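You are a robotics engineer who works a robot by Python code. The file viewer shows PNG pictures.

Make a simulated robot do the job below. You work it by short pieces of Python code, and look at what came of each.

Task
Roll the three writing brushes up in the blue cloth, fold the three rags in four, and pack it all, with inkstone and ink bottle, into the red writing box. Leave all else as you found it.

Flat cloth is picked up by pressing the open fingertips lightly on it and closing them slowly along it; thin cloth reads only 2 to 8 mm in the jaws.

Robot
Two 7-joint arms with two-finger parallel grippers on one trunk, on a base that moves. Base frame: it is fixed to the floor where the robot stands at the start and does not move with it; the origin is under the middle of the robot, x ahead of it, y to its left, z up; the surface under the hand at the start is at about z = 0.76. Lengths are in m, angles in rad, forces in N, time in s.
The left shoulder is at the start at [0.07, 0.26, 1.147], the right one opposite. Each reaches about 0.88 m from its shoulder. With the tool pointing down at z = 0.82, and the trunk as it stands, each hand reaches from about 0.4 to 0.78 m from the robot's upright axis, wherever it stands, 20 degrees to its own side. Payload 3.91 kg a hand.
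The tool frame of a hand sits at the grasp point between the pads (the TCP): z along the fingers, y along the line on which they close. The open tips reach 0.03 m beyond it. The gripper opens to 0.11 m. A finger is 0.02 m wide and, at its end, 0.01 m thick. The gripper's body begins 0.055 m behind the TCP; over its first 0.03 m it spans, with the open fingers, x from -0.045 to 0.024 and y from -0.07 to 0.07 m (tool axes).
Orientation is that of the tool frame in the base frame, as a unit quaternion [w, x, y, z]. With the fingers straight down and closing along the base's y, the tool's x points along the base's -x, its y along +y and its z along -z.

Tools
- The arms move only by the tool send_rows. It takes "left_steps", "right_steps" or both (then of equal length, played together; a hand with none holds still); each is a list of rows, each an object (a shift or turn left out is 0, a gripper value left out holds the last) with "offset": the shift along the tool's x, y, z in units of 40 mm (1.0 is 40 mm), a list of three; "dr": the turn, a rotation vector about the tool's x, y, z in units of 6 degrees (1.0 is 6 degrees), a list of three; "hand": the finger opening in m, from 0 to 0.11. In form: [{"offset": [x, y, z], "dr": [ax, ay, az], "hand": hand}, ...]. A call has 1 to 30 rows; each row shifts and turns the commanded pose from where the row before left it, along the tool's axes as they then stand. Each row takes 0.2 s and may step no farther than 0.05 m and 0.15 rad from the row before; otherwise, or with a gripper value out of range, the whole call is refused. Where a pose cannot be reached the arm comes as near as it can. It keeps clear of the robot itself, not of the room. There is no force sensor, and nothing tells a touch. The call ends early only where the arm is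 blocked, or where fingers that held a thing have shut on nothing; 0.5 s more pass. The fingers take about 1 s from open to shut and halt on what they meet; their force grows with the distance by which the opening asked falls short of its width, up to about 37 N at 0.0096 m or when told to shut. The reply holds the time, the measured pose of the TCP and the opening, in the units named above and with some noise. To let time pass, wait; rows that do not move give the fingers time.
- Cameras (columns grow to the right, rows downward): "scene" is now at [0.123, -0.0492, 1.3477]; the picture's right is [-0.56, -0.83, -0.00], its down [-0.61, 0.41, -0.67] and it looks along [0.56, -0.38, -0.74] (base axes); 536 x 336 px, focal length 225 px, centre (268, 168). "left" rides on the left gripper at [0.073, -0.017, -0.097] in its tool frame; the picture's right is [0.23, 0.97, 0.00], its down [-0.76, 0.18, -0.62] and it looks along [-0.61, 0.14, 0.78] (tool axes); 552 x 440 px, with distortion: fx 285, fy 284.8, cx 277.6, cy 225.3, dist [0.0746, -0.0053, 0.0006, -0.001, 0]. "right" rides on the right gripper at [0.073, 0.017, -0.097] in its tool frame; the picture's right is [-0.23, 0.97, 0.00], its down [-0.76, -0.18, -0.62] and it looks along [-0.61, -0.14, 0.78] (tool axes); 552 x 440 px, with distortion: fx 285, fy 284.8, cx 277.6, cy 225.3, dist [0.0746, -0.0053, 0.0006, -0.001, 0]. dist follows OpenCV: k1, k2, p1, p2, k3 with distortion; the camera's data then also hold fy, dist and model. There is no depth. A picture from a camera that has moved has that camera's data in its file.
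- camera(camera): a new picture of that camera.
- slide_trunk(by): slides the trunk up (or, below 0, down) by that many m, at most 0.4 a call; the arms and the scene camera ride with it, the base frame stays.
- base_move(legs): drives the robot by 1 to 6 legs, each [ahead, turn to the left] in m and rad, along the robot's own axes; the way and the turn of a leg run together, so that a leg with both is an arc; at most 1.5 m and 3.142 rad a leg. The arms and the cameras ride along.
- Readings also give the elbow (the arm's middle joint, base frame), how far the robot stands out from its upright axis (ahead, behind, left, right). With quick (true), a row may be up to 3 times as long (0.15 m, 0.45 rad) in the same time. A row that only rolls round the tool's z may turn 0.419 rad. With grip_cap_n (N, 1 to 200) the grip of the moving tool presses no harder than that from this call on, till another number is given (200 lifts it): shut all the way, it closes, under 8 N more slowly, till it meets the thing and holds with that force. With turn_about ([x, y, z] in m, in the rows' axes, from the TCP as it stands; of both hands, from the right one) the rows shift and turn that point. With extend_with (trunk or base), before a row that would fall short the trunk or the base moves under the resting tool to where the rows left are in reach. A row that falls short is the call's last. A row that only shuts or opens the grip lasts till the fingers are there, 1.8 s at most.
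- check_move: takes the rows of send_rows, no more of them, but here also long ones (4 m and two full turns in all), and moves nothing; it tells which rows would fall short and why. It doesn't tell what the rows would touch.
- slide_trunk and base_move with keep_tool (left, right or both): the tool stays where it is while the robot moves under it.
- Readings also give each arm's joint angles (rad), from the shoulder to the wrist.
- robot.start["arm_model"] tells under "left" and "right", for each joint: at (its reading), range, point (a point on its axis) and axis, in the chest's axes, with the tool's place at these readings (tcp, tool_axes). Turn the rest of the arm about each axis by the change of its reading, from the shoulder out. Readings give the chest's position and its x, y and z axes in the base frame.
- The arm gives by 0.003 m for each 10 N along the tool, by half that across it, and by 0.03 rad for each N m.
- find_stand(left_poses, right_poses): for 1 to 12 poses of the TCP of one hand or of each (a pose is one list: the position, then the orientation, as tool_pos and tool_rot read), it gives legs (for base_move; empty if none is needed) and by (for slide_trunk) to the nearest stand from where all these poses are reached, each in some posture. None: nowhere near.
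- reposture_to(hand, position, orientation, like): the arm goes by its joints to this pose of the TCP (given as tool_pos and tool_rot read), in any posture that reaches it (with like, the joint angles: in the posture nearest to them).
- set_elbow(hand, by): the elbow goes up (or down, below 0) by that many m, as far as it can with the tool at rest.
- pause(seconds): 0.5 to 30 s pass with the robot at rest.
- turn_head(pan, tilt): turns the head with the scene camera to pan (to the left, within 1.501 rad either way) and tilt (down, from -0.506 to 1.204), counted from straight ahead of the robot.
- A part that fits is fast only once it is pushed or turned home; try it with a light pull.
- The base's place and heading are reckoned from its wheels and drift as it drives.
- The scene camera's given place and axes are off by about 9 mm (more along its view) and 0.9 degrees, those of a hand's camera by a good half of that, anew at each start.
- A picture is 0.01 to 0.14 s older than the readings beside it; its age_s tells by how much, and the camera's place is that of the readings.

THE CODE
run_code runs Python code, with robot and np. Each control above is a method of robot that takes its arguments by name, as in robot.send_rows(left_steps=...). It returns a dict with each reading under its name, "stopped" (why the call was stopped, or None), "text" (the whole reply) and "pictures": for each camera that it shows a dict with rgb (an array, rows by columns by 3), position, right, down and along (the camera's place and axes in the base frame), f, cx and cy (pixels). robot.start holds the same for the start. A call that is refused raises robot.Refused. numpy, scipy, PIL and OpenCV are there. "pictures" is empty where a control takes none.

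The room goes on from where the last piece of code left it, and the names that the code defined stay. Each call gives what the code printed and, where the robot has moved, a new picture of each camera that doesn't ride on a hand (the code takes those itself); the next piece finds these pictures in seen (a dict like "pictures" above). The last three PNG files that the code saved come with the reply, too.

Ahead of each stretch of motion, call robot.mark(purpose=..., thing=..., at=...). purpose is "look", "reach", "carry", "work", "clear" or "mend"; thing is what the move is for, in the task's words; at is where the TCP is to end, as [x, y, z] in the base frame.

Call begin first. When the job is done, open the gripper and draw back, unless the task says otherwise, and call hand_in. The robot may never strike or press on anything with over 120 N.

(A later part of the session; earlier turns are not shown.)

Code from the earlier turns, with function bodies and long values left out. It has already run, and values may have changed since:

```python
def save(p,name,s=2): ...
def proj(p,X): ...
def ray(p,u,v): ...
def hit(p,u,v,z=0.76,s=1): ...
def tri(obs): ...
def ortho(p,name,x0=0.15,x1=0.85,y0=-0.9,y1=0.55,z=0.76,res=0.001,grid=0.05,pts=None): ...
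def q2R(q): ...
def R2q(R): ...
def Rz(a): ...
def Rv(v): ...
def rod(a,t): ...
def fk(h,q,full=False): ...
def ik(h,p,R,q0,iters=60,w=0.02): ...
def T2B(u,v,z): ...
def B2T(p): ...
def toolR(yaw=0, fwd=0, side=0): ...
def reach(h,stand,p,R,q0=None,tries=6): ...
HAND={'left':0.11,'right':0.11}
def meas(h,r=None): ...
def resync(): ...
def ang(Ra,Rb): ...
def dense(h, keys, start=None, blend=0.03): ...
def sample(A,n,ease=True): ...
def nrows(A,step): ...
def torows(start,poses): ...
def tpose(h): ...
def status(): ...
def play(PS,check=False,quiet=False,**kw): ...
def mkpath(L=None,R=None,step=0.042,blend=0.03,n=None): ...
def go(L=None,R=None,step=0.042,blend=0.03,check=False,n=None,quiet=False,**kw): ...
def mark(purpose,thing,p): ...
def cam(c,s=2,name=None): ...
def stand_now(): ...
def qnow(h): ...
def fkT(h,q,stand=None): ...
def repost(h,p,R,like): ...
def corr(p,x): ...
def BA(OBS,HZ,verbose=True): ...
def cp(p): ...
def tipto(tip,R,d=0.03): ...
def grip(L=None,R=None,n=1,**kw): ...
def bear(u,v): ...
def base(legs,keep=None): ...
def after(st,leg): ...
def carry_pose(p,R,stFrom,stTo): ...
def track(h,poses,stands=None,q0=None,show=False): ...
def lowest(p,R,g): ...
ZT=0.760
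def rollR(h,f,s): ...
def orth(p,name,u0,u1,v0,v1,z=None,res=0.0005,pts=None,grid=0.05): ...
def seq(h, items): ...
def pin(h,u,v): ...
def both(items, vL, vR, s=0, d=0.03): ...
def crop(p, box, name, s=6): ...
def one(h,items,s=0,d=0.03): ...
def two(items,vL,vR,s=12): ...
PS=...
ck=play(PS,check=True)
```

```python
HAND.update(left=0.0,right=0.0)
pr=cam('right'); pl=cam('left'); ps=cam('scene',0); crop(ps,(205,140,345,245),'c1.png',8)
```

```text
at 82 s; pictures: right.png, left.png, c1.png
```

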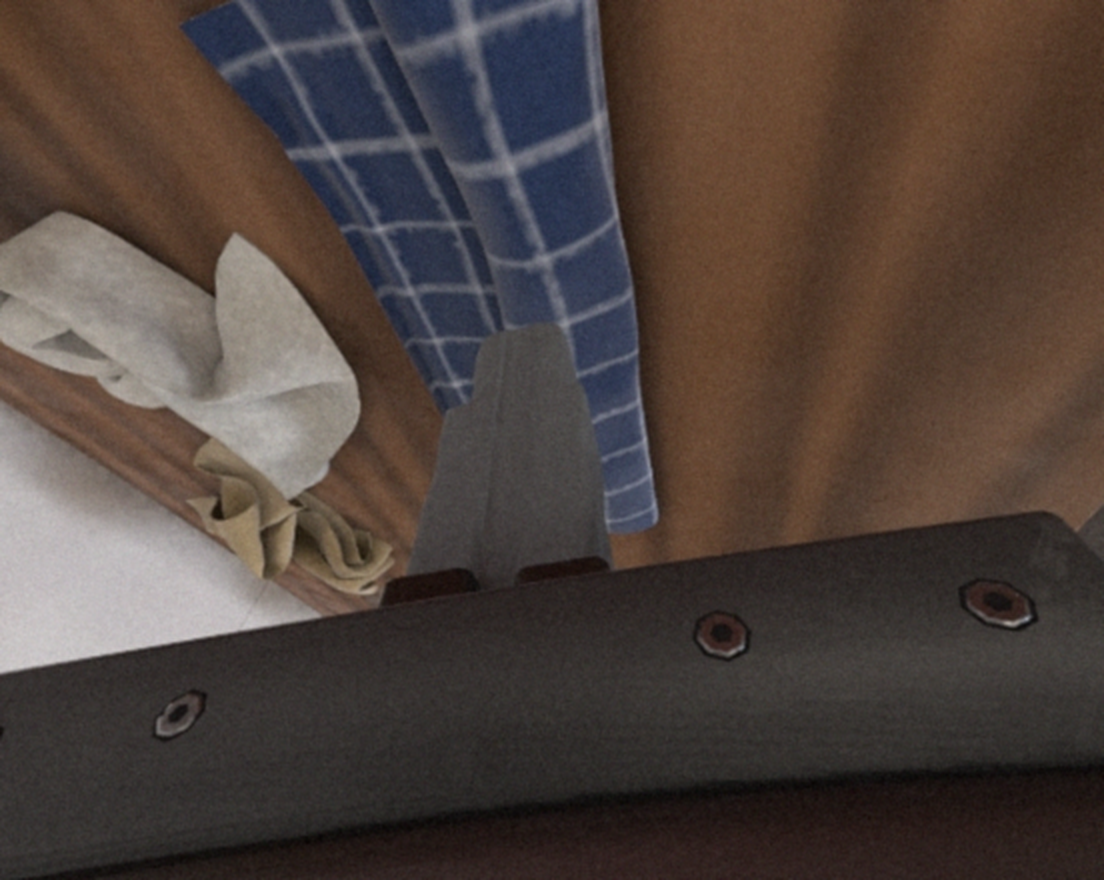

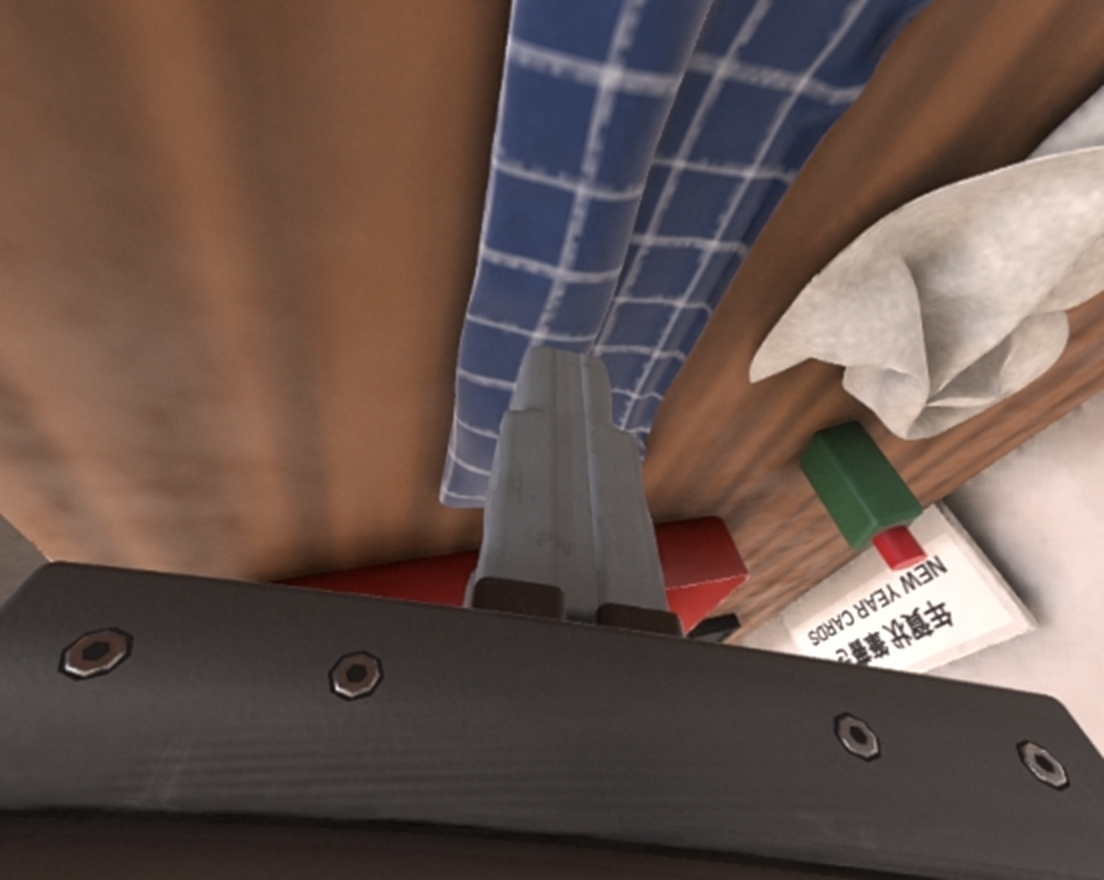

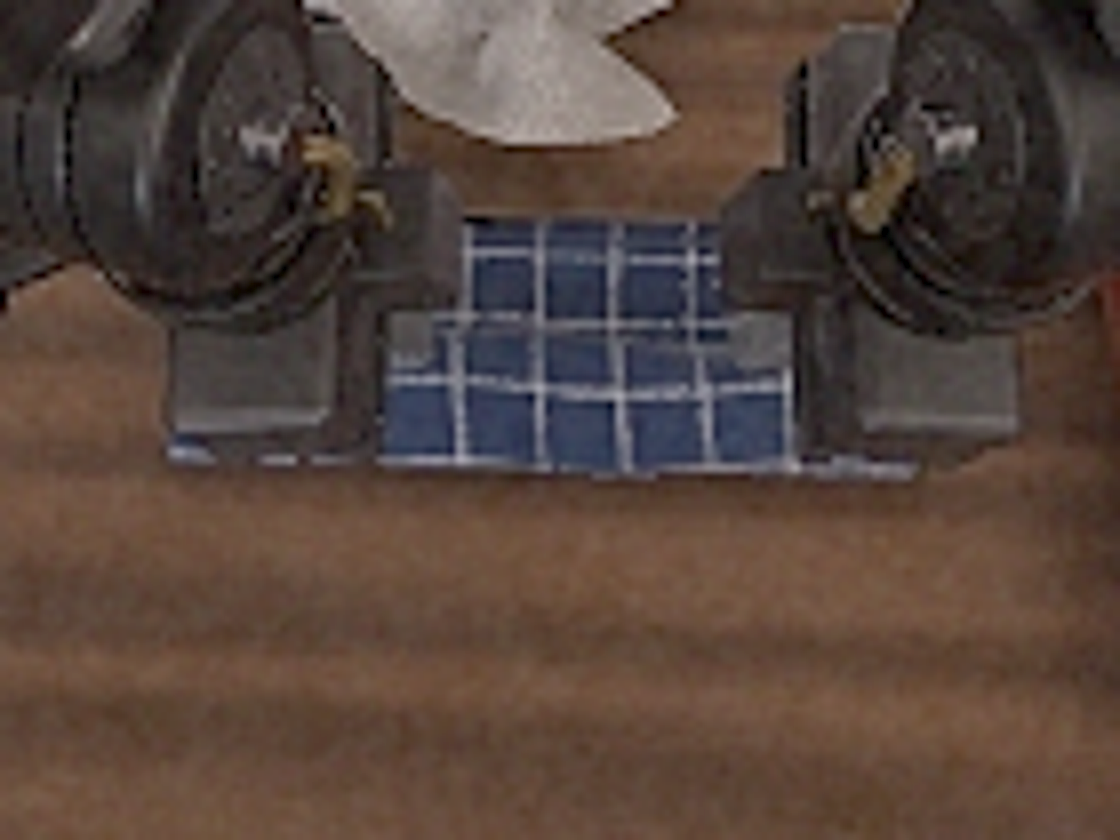

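```python
mark("mend","blue cloth",[0.34,-0.199,0.83])
go(L=[([0.34,0.051,0.835],rollR('left',0,0),0.075)],R=[([0.34,-0.199,0.835],rollR('right',0,0),0.075)],grip_cap_n=200,n=5)
pr=cam('right'); pl=cam('left'); ps=cam('scene',0); orth(ps,'o3.png',0.22,0.48,-0.24,0.10,z=ZT+0.008,res=0.0004,grid=0.02);
```

```text
left [0.3402 0.0517 0.8353] err [0.2 0.7 0.3] ang 0.004 gap 0.0746 q [1.791, 0.25, -2.096, 1.887, -1.061, 0.063, 1.585] elb [0.3  0.26 1.21]
right [ 0.3405 -0.1984  0.8351] err [0.5 0.6 0.1] ang 0.003 gap 0.0746 q [1.78, 0.264, -2.079, 1.895, -1.079, 0.054, 1.604] elb [ 0.31 -0.41  1.21]
t 84.1 stopped None
at 84 s; pictures: scene, right.png, left.png, o3.png
```

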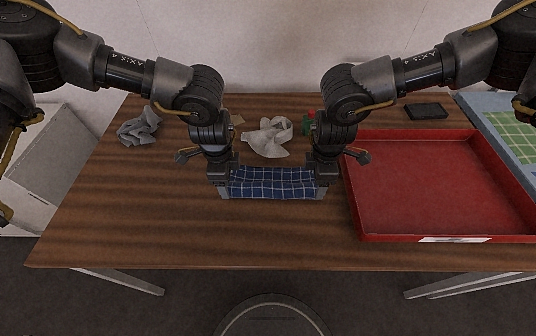

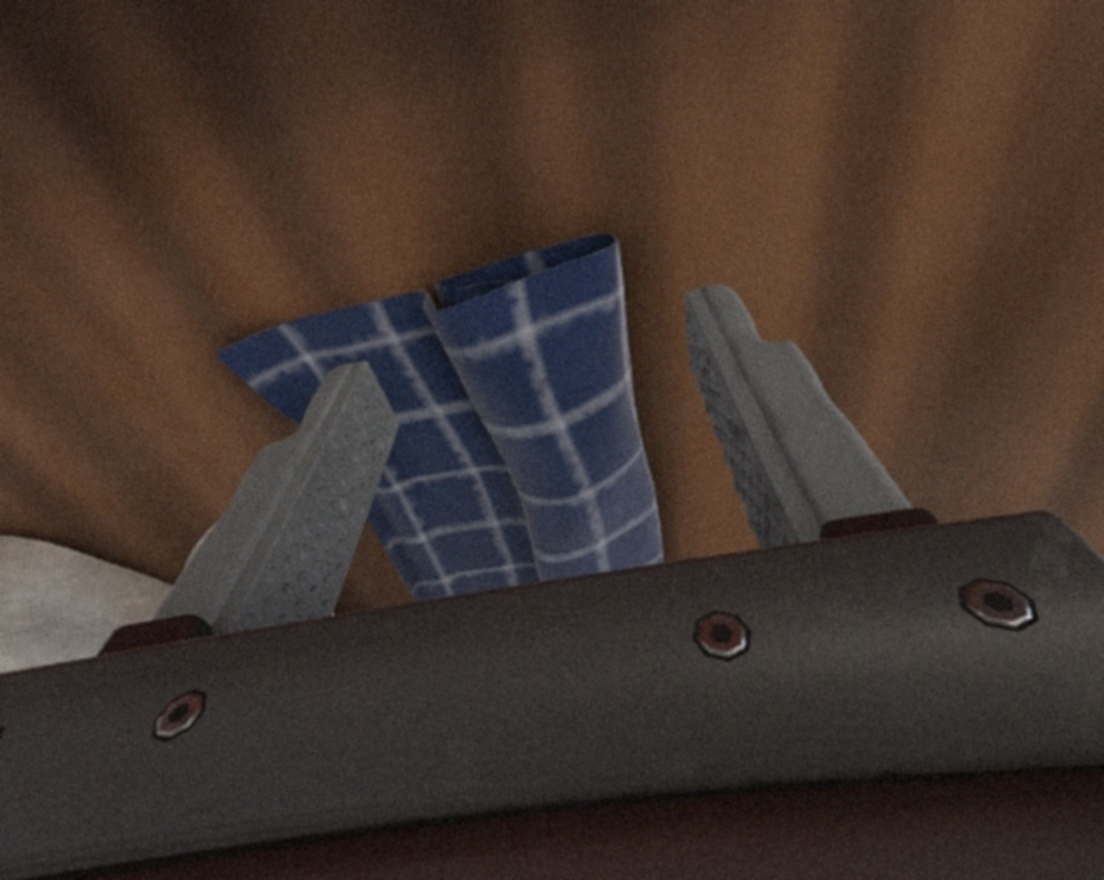

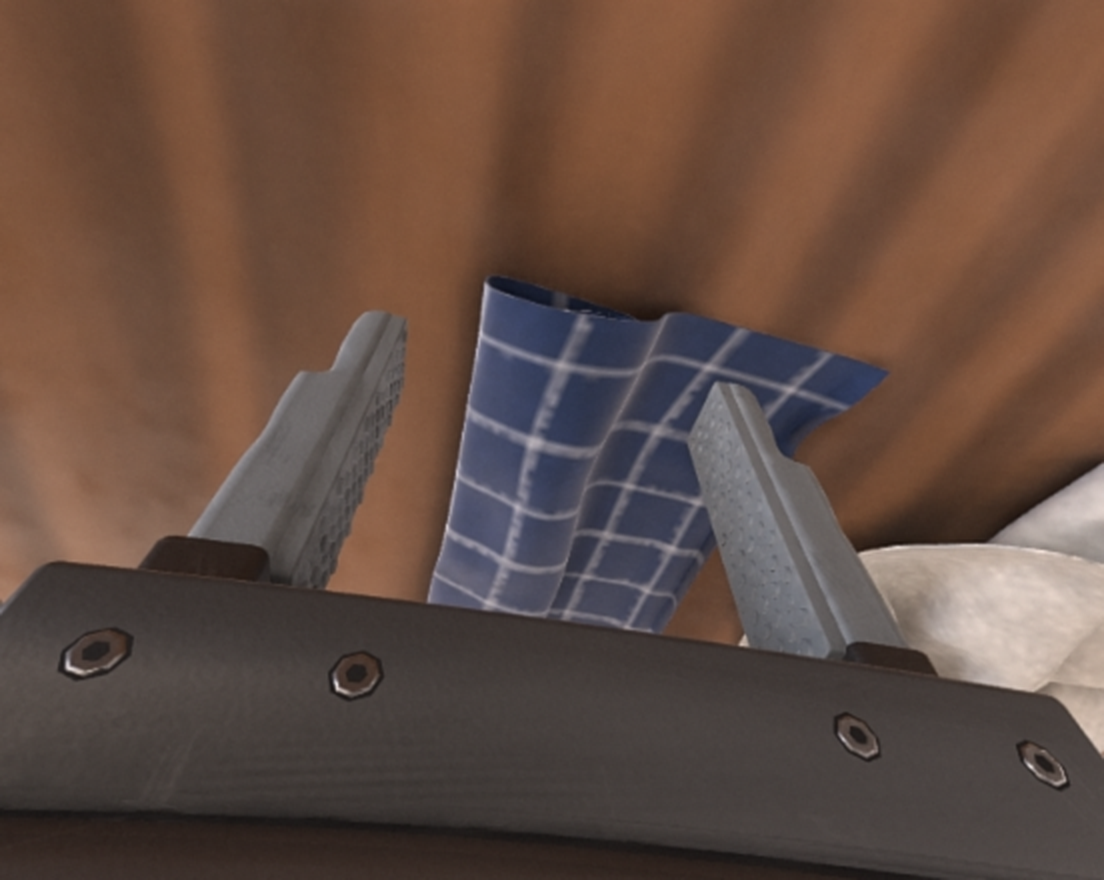

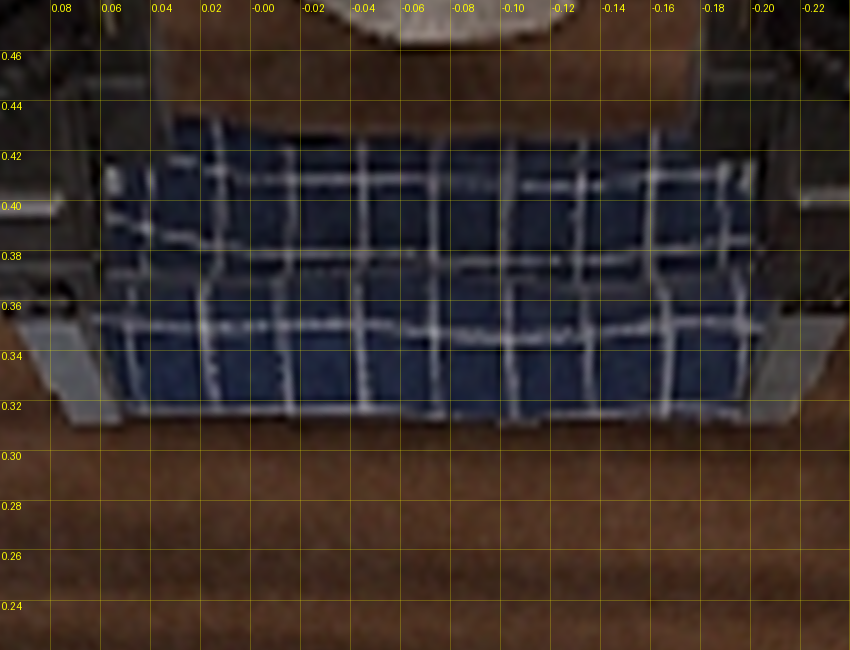

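```python
c=cp(pl); print('L front',hit(c,487,280,0.765,2),'top',hit(c,590,315,0.783,2),'rear',hit(c,640,320,0.772,2),'end',hit(c,675,312,0.762,2),hit(c,887,373,0.761,2))
c=cp(pr); print('R front',hit(c,617,238,0.765,2),'top',hit(c,517,283,0.783,2),'rear',hit(c,438,310,0.775,2),hit(c,438,287,0.764,2),'end',hit(c,425,292,0.762,2),hit(c,217,355,0.761,2))
crop(pr,(190,100,330,200),'c2.png',8); crop(pl,(225,120,365,200),'c3.png',8)
```

```text
L front [0.31856698 0.05917101 0.765     ] top [0.34745433 0.06350976 0.783     ] rear [0.36399512 0.06022201 0.772     ] end [0.37631087 0.06066266 0.762     ] [0.45187513 0.05448134 0.761     ]
R front [ 0.31432035 -0.21047928  0.765     ] top [ 0.34175195 -0.2114278   0.783     ] rear [ 0.36659085 -0.20562625  0.775     ] [ 0.36748284 -0.20788695  0.764     ] end [ 0.37236716 -0.20652986  0.762     ] [ 0.44392577 -0.20014609  0.761     ]
at 84 s; pictures: c2.png, c3.png
```

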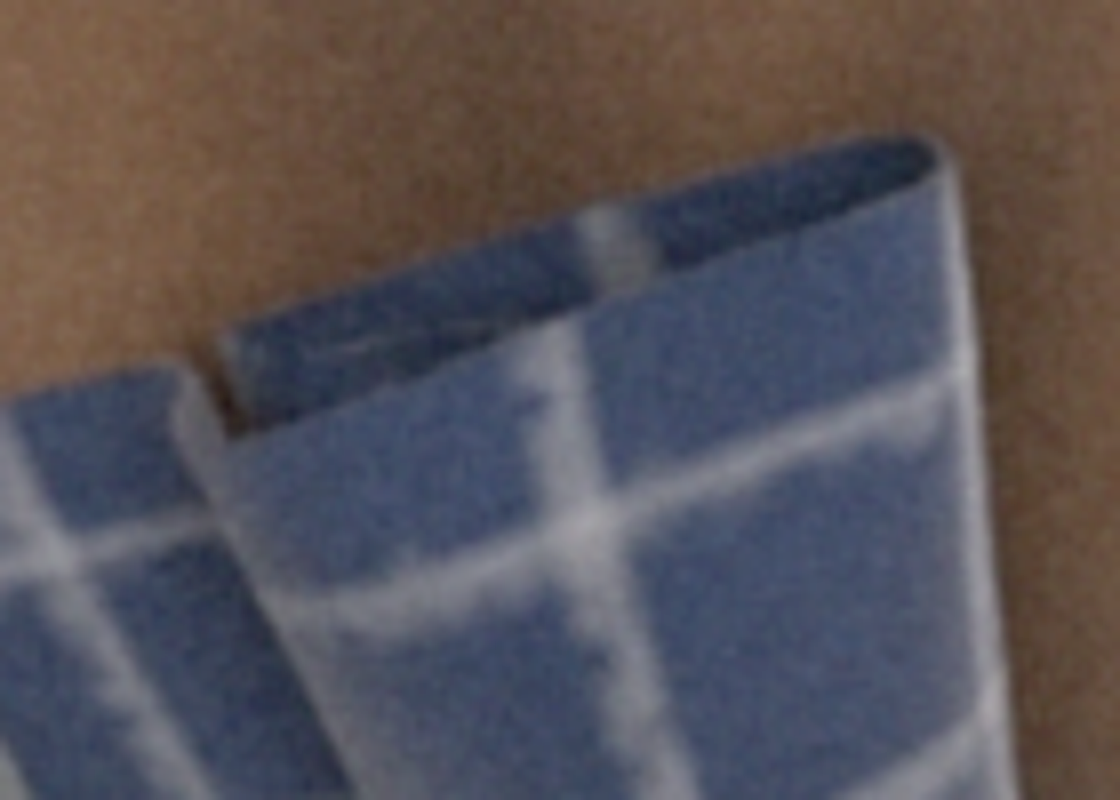

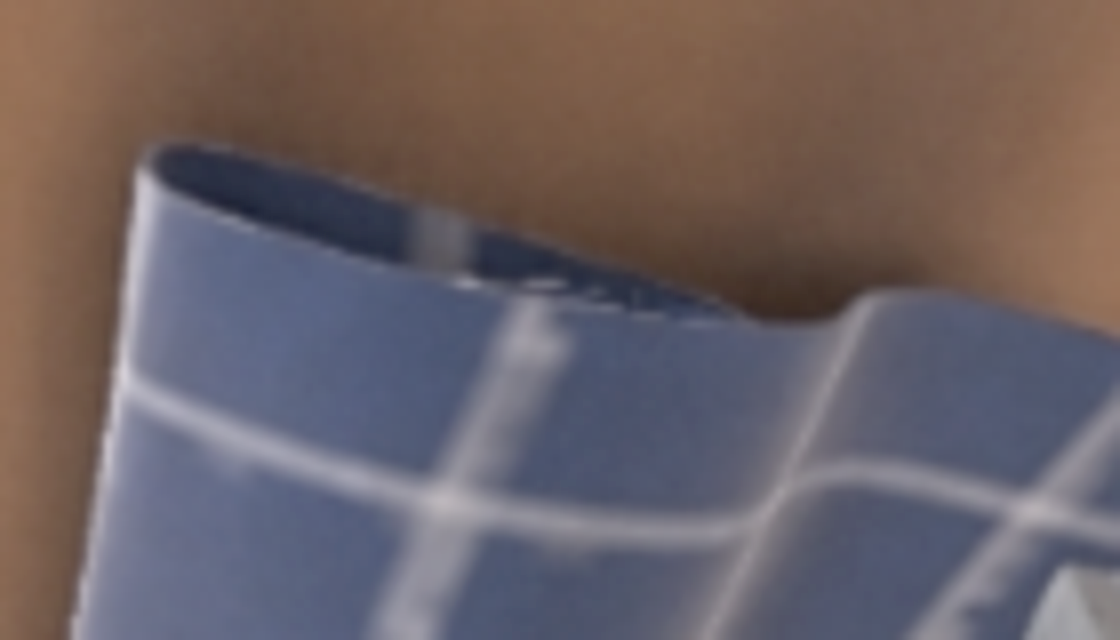

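```python
mark("reach","blue cloth",[0.342,-0.196,0.79])
zt=0.7602
PS={'left':one('left',[(0.343,0.0485,0.78,0,0.072,1),(0.343,0.0485,0.765,0,0.072,1),(0.343,0.0485,zt,0,0.072,1),(0.3425,0.0485,zt,0,0.004,7),(0.3425,0.0485,zt,0,0.0,1)]),
    'right':one('right',[(0.343,-0.196,0.78,0,0.072,1),(0.343,-0.196,0.765,0,0.072,1),(0.343,-0.196,zt,0,0.072,1),(0.3425,-0.196,zt,0,0.004,7),(0.3425,-0.196,zt,0,0.0,1)])}
play(PS); pr=cam('right'); pl=cam('left'); ps=cam('scene',0); crop(ps,(205,140,345,245),'c1.png',8)
```

```text
left [0.3425 0.0485 0.7912] err [0. 0. 1.] ang 0.007 gap 0.005 q [1.695, 0.225, -2.128, 1.815, -1.03, -0.007, 1.539] elb [0.31 0.25 1.18]
right [ 0.343  -0.1943  0.7914] err [0.5 1.7 1.2] ang 0.0 gap 0.0059 q [1.695, 0.23, -2.124, 1.82, -1.033, -0.007, 1.566] elb [ 0.31 -0.39  1.18]
t 93.0 stopped None
at 94 s; pictures: scene, right.png, left.png, c1.png
```

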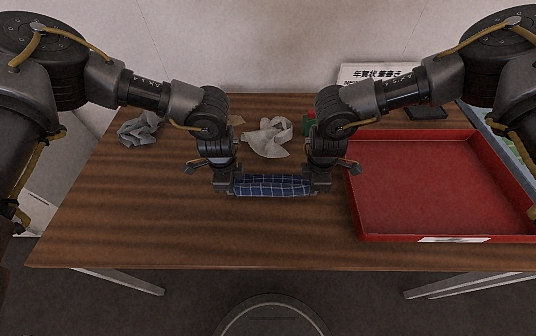

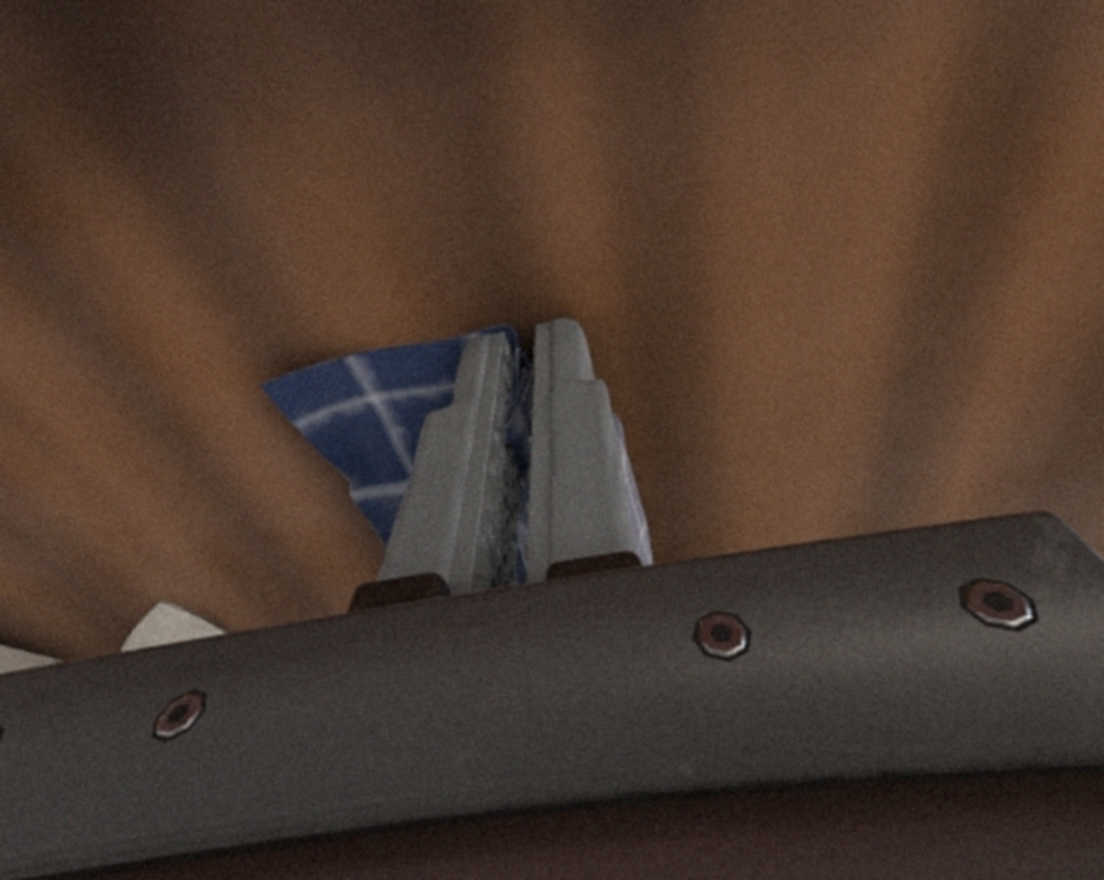

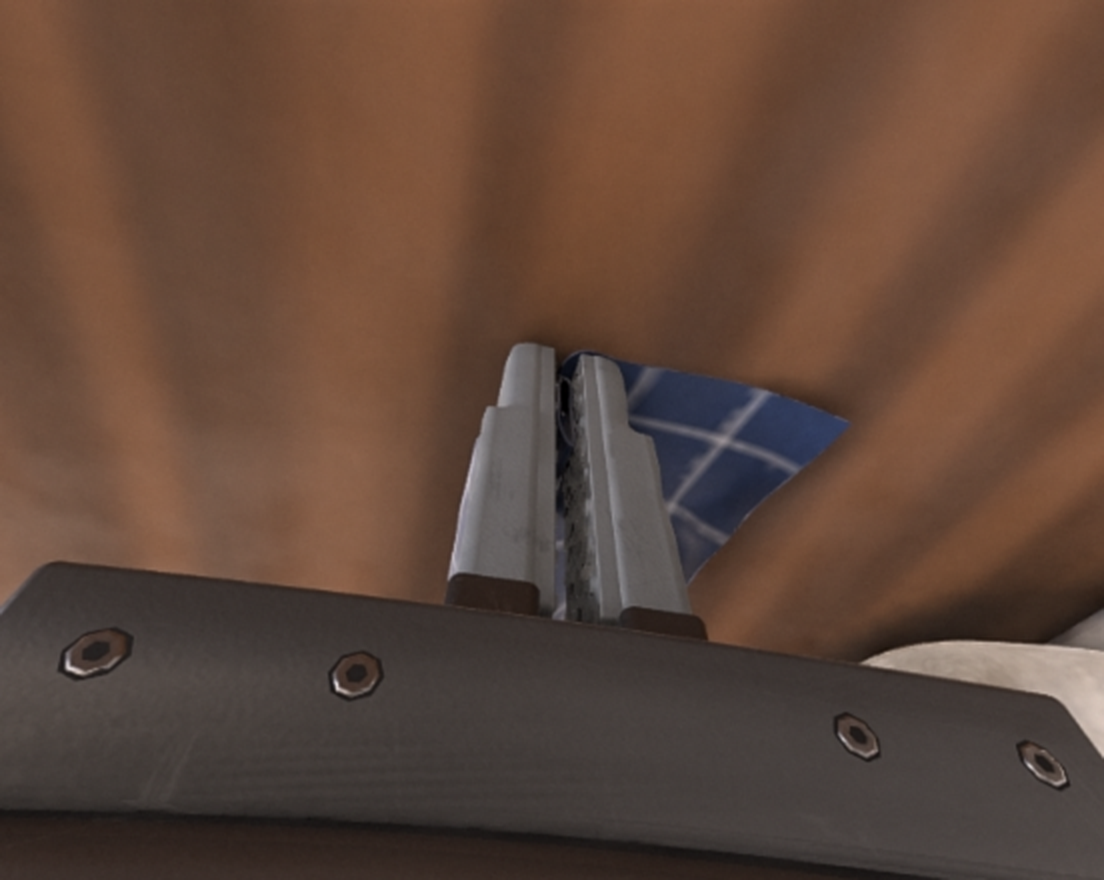

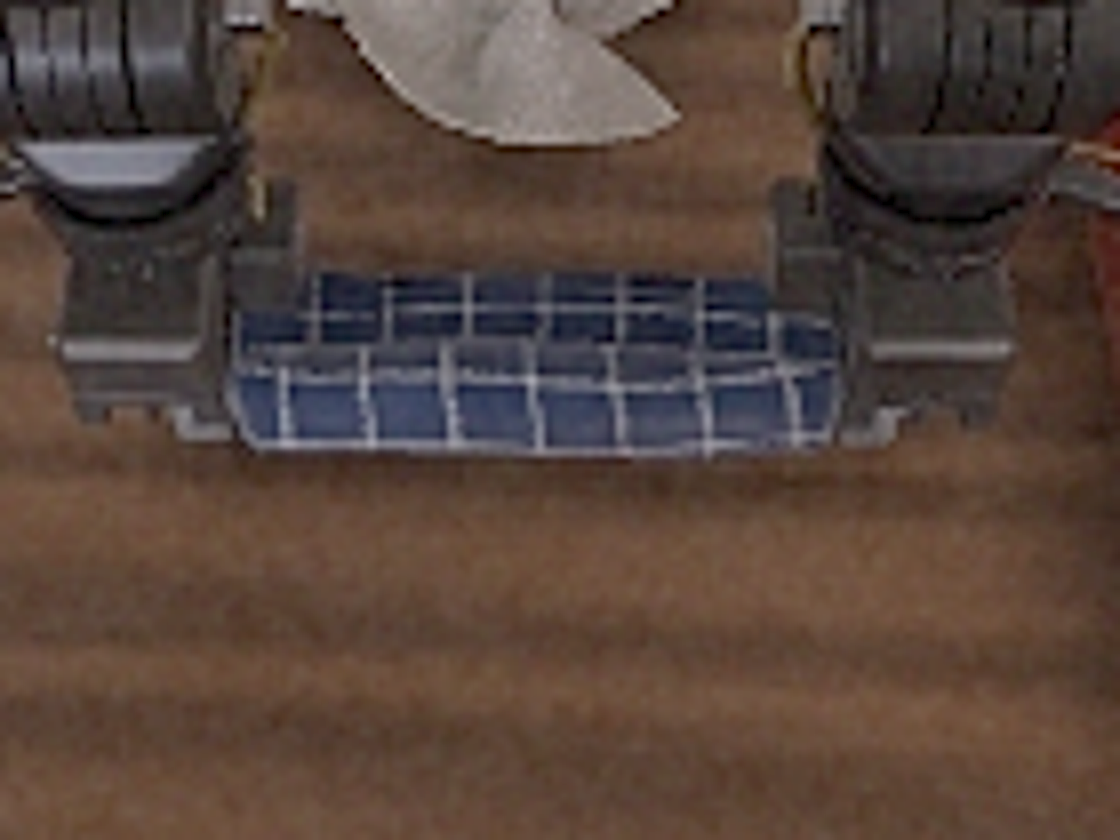

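```python
mark("work","blue cloth",[0.29,-0.2,0.87])
def two(items,vL,vR):
    return {'left':one('left',[(u,vL+dv,z,f,g,n,ss) for u,dv,z,f,g,n,ss in items]),'right':one('right',[(u,vR+dv,z,f,g,n,ss) for u,dv,z,f,g,n,ss in items])}
PS=two([(0.343,0,0.768,0,None,1,0),(0.344,0,0.782,2,None,1,0),(0.343,0,0.80,6,None,1,0),(0.337,0,0.82,10,None,1,1),(0.322,0,0.835,14,None,1,2),(0.303,0,0.842,18,None,1,3),(0.288,0,0.841,21,None,1,4),(0.283,0,0.838,22,None,1,4)],0.0485,-0.196)
ck=play(PS,check=True)
if 'every row' in ck['text']:
    play(PS); pr=cam('right'); pl=cam('left'); ps=cam('scene',0); crop(ps,(205,140,345,245),'c1.png',8)
```

```text
8 rows: every row is in reach
left [0.2725 0.0509 0.8659] err [0.7 0.3 0.2] ang 0.004 gap 0.005 q [1.869, 0.164, -2.121, 2.419, -1.169, -0.513, 2.155] elb [0.3  0.22 1.24]
right [ 0.2725 -0.197   0.8657] err [ 0.7  1.1 -0. ] ang 0.005 gap 0.0036 q [1.864, 0.148, -2.115, 2.429, -1.194, -0.518, 2.208] elb [ 0.31 -0.36  1.24]
t 96.4 stopped None
at 97 s; pictures: scene, right.png, left.png, c1.png
```

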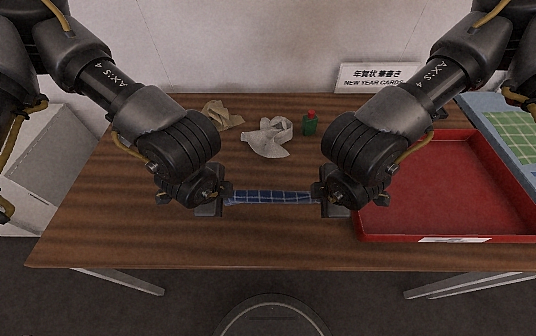

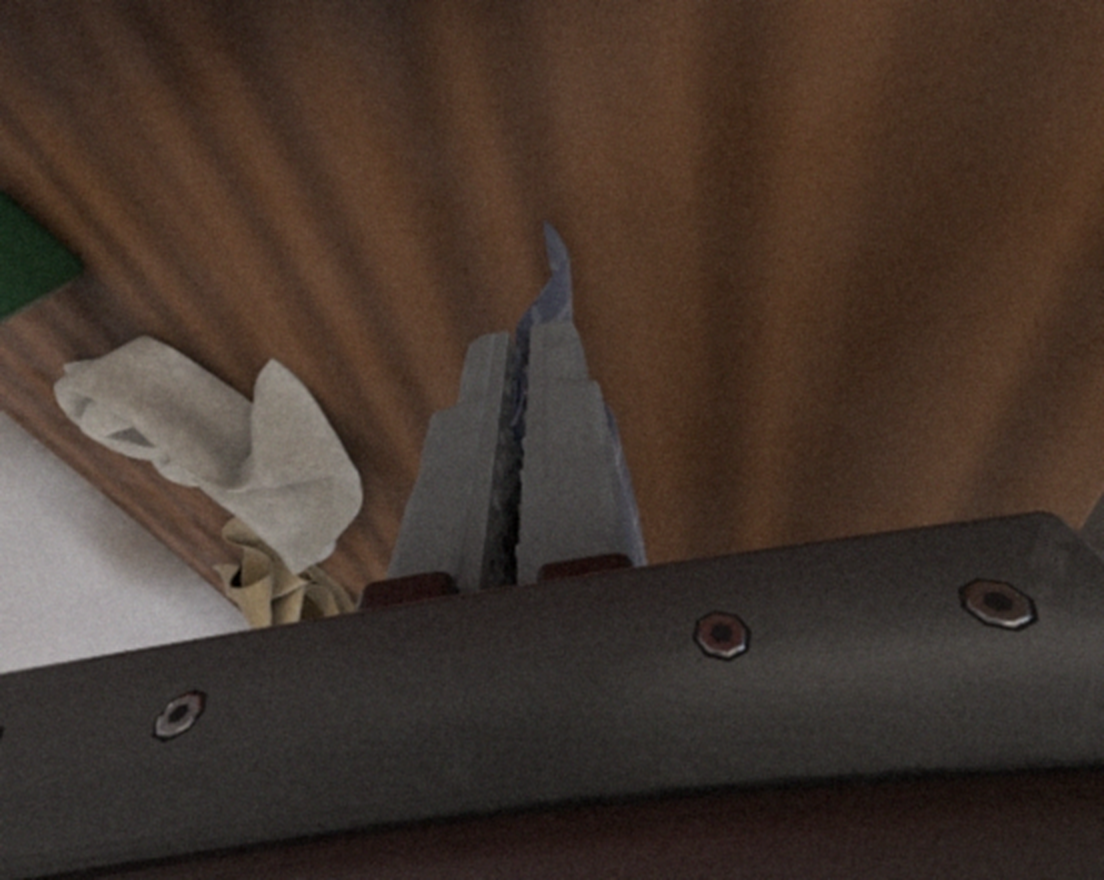

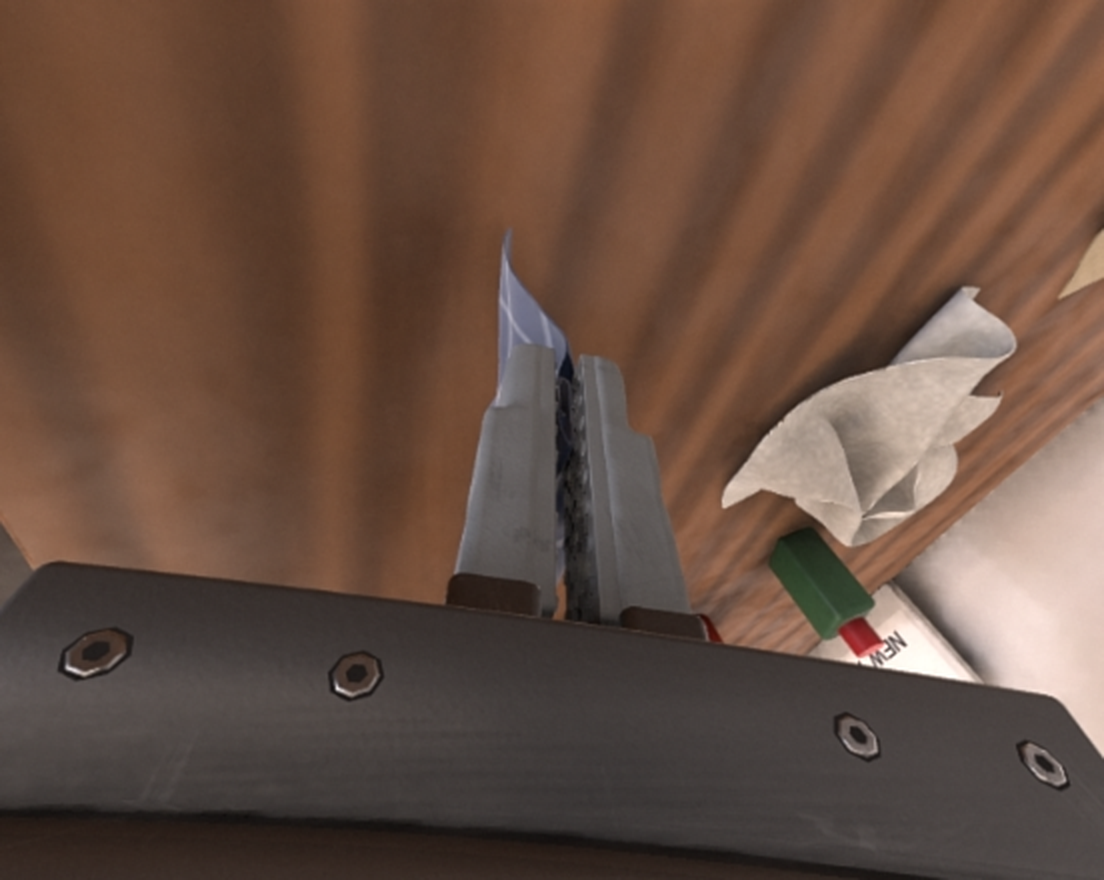

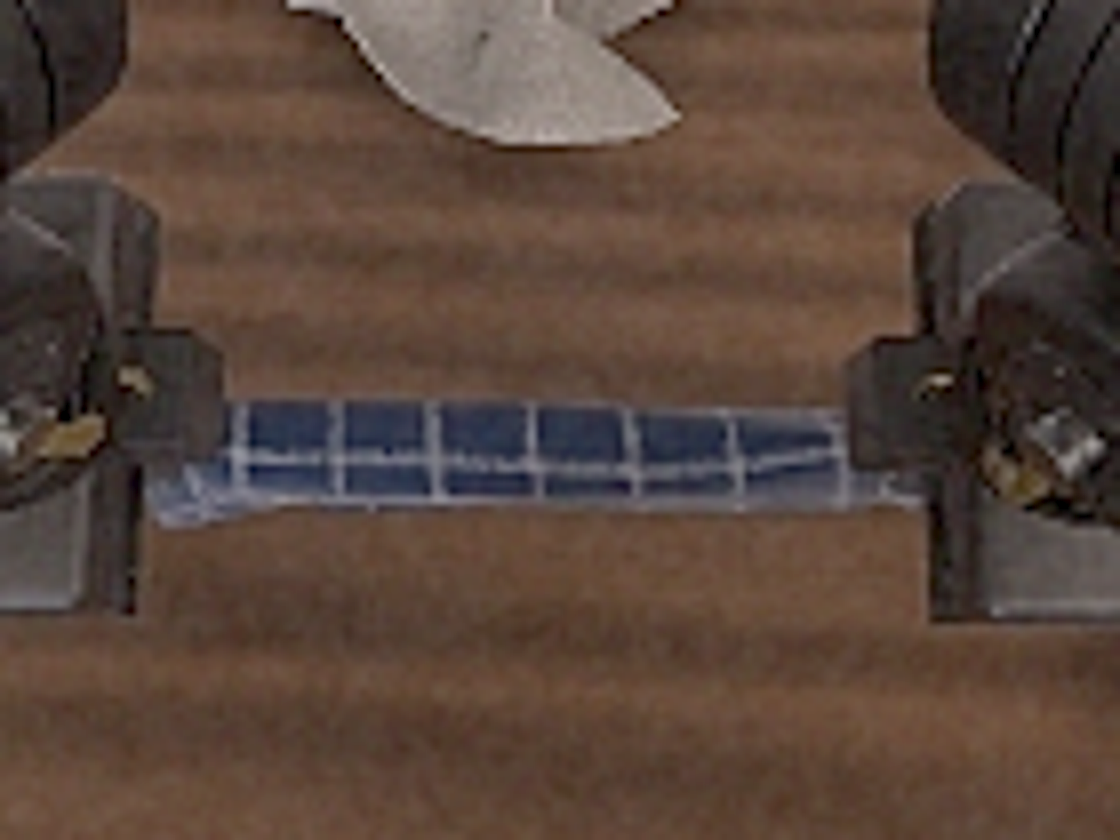

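```python
mark("work","blue cloth",[0.325,-0.2,0.792])
PS=two([(0.287,0,0.826,24,None,1,4),(0.297,0,0.813,28,None,1,5),(0.31,0,0.801,33,None,1,6),(0.324,0,0.79,39,None,1,7),(0.338,0,0.781,45,None,1,8),(0.348,0,0.776,50,None,1,8),(0.352,0,0.7745,54,None,1,8)],0.0485,-0.196)
ck=play(PS,check=True)
if 'every row' in ck['text']:
    play(PS); pr=cam('right'); pl=cam('left'); ps=cam('scene',0); crop(ps,(205,140,345,245),'c1.png',8)
```

```text
7 rows: left hand would fall short: row 6, 7 (row 6: joint 3, 5 at its end (1 is at the shoulder); short by 0.004 m and 0.052 rad; another posture of the arm reaches the last pose; with extend_with the robot looks for a place from which the rows are in reach)
right hand would fall short: row 6, 7 (row 6: joint 3, 5 at its end (1 is at the shoulder); short by 0.008 m and 0.07 rad; another posture of the arm reaches the last pose; with extend_with the robot looks for a place from which the rows are in reach)
at 97 s; pictures: scene
```

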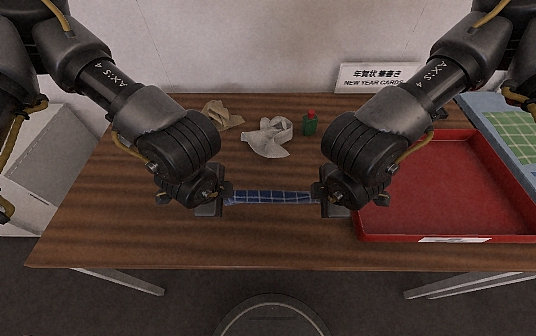

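```python
def two2(items,vL,vR):
    return {'left':one('left',[(u,vL+dv-0.0003*ss,z,f,g,n,ss) for u,dv,z,f,g,n,ss in items]),'right':one('right',[(u,vR+dv+0.0003*ss,z,f,g,n,ss) for u,dv,z,f,g,n,ss in items])}
PS=two2([(0.286,0.012,0.83,23,None,1,6),(0.295,0.018,0.815,27,None,1,9),(0.31,0.02,0.801,32,None,1,11),(0.324,0.02,0.79,38,None,1,13),(0.338,0.02,0.781,43,None,1,15),(0.348,0.02,0.7765,47,None,1,16),(0.352,0.02,0.775,50,None,1,17)],0.0485,-0.196)
ck=play(PS,check=True)
if 'every row' in ck['text']:
    play(PS); pr=cam('right'); pl=cam('left'); ps=cam('scene',0); crop(ps,(205,140,345,245),'c1.png',8)
```

```text
7 rows: right hand would fall short: row 7 (row 7: the arm can't take that pose from this posture; short by 0.003 m and 0.035 rad; another posture of the arm reaches the last pose; with extend_with the robot looks for a place from which the rows are in reach)
at 97 s; pictures: scene
```

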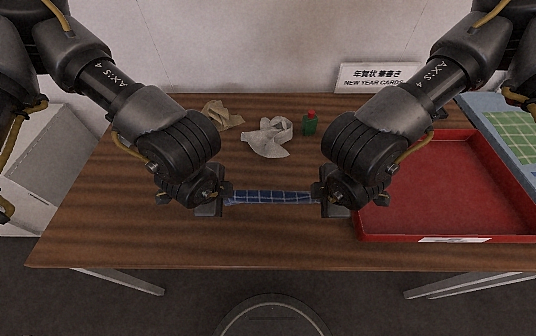

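```python
PS=two2([(0.286,0.012,0.83,23,None,1,6),(0.295,0.018,0.815,26,None,1,10),(0.31,0.02,0.801,31,None,1,13),(0.324,0.02,0.79,36,None,1,15),(0.338,0.02,0.781,41,None,1,17),(0.348,0.02,0.7765,44,None,1,18),(0.352,0.02,0.775,46,None,1,18)],0.0485,-0.196)
ck=play(PS,check=True)
if 'every row' in ck['text']:
    play(PS); pr=cam('right'); pl=cam('left'); ps=cam('scene',0); crop(ps,(205,140,345,245),'c1.png',8)
```

```text
7 rows: every row is in reach
left [0.3315 0.0725 0.7951] err [0.  0.1 0.3] ang 0.004 gap 0.005 q [1.103, 0.77, -1.812, 2.26, -0.164, -1.134, 0.347] elb [0.19 0.43 1.01]
right [ 0.331  -0.1787  0.7953] err [-0.5  1.2  0.5] ang 0.002 gap 0.0036 q [1.309, 0.565, -2.032, 2.241, -0.305, -1.232, 0.74] elb [ 0.26 -0.51  1.05]
t 99.6 stopped None
at 100 s; pictures: scene, right.png, left.png, c1.png
```

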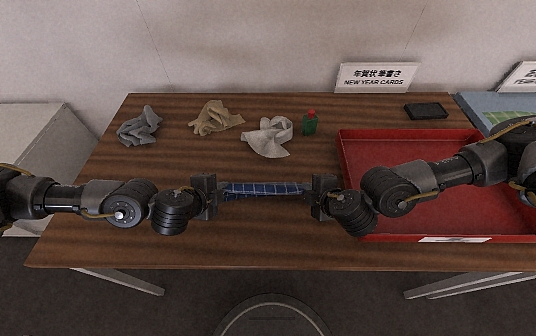

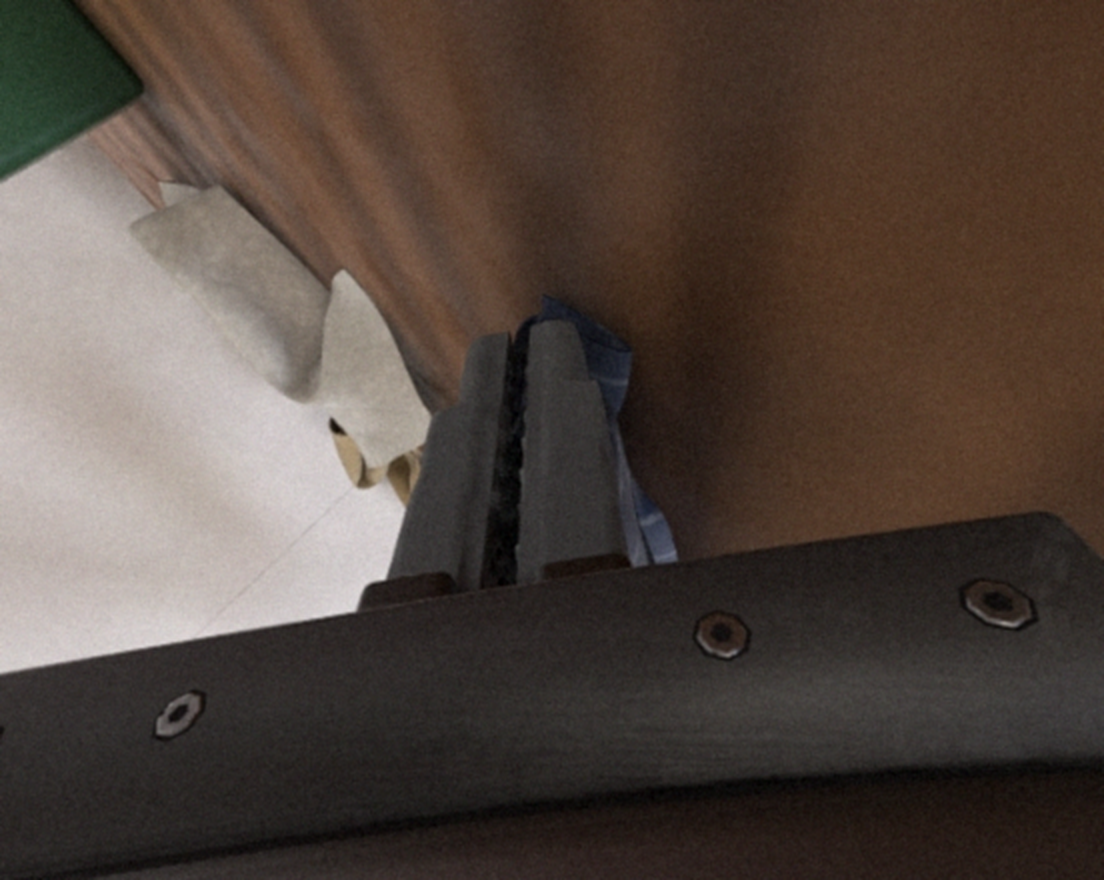

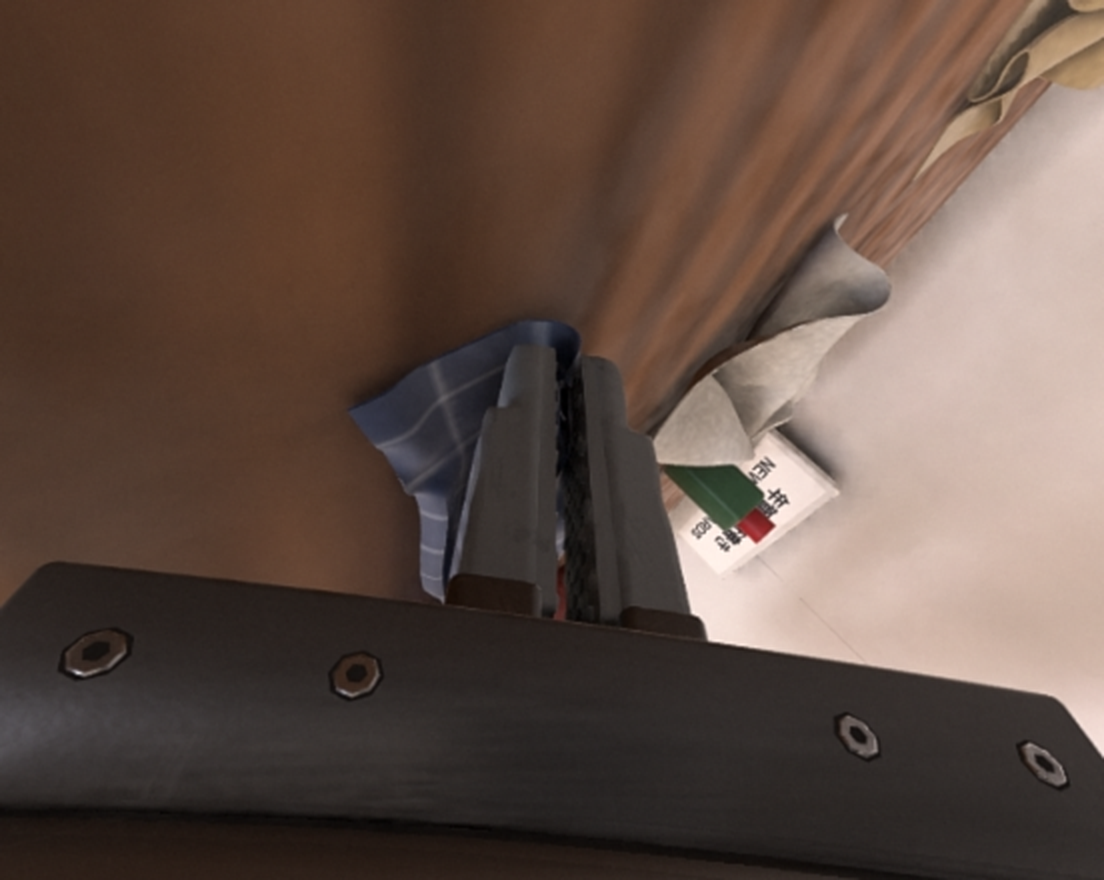

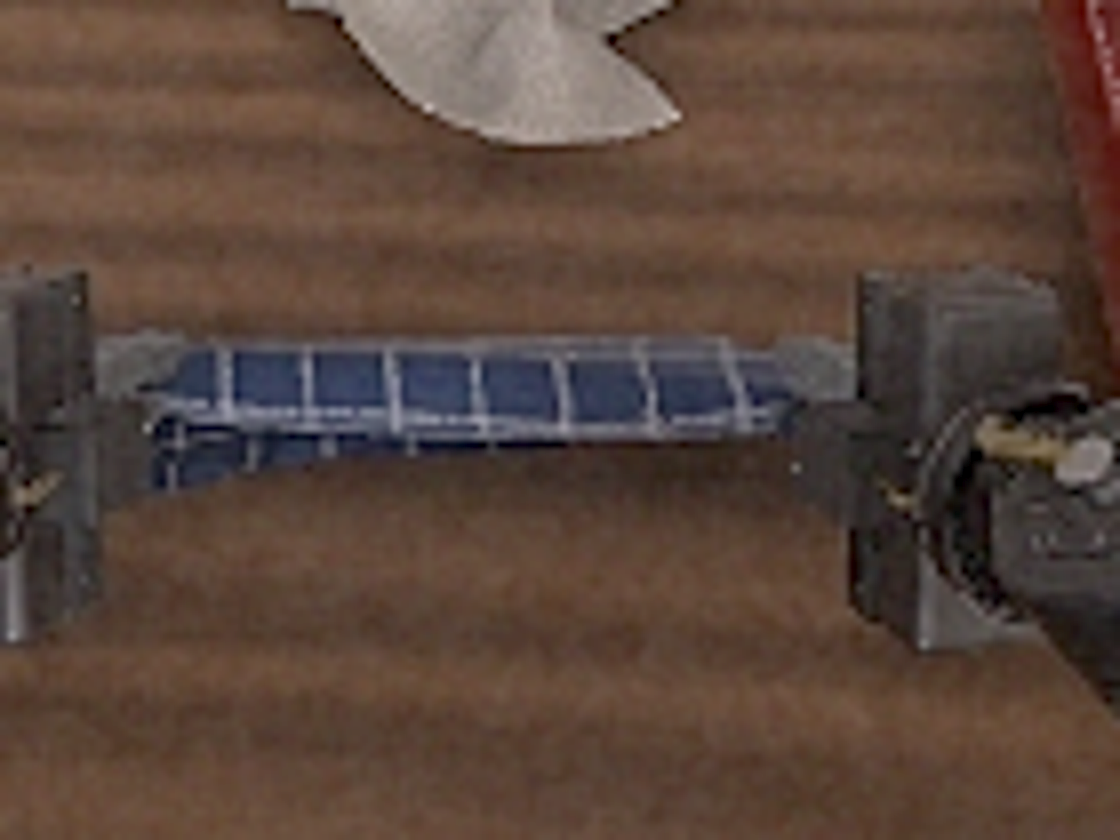

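```python
mark("clear","blue cloth",[0.32,-0.2,0.87])
def rel(h,v,sg): return one(h,[(0.355,v,0.7795,45,0.016,1,18),(0.357,v+sg*0.004,0.784,43,0.028,1,18),(0.354,v+sg*0.018,0.79,39,0.034,1,17),(0.347,v+sg*0.028,0.803,33,0.036,1,15),(0.345,v+sg*0.03,0.825,26,0.036,1,12),(0.35,v+sg*0.028,0.85,19,0.036,1,9),(0.36,v+sg*0.025,0.865,13,0.036,1,6)])
PS={'left':rel('left',0.0631,1),'right':rel('right',-0.1706,-1)}
ck=play(PS,check=True)
if 'every row' in ck['text']:
    play(PS); pr=cam('right'); pl=cam('left'); ps=cam('scene',0); crop(ps,(205,140,345,245),'c1.png',8)
```

```text
7 rows: every row is in reach
left [0.353  0.0912 0.8947] err [-0.3 -0.1  0.6] ang 0.003 gap 0.0343 q [1.812, 0.496, -1.904, 2.107, -1.175, -0.155, 1.559] elb [0.27 0.34 1.22]
right [ 0.3527 -0.1967  0.8952] err [-0.6  2.   1.1] ang 0.002 gap 0.037 q [1.833, 0.377, -1.927, 2.084, -1.15, -0.15, 1.672] elb [ 0.29 -0.45  1.23]
t 101.5 stopped None
at 102 s; pictures: scene, right.png, left.png, c1.png
```

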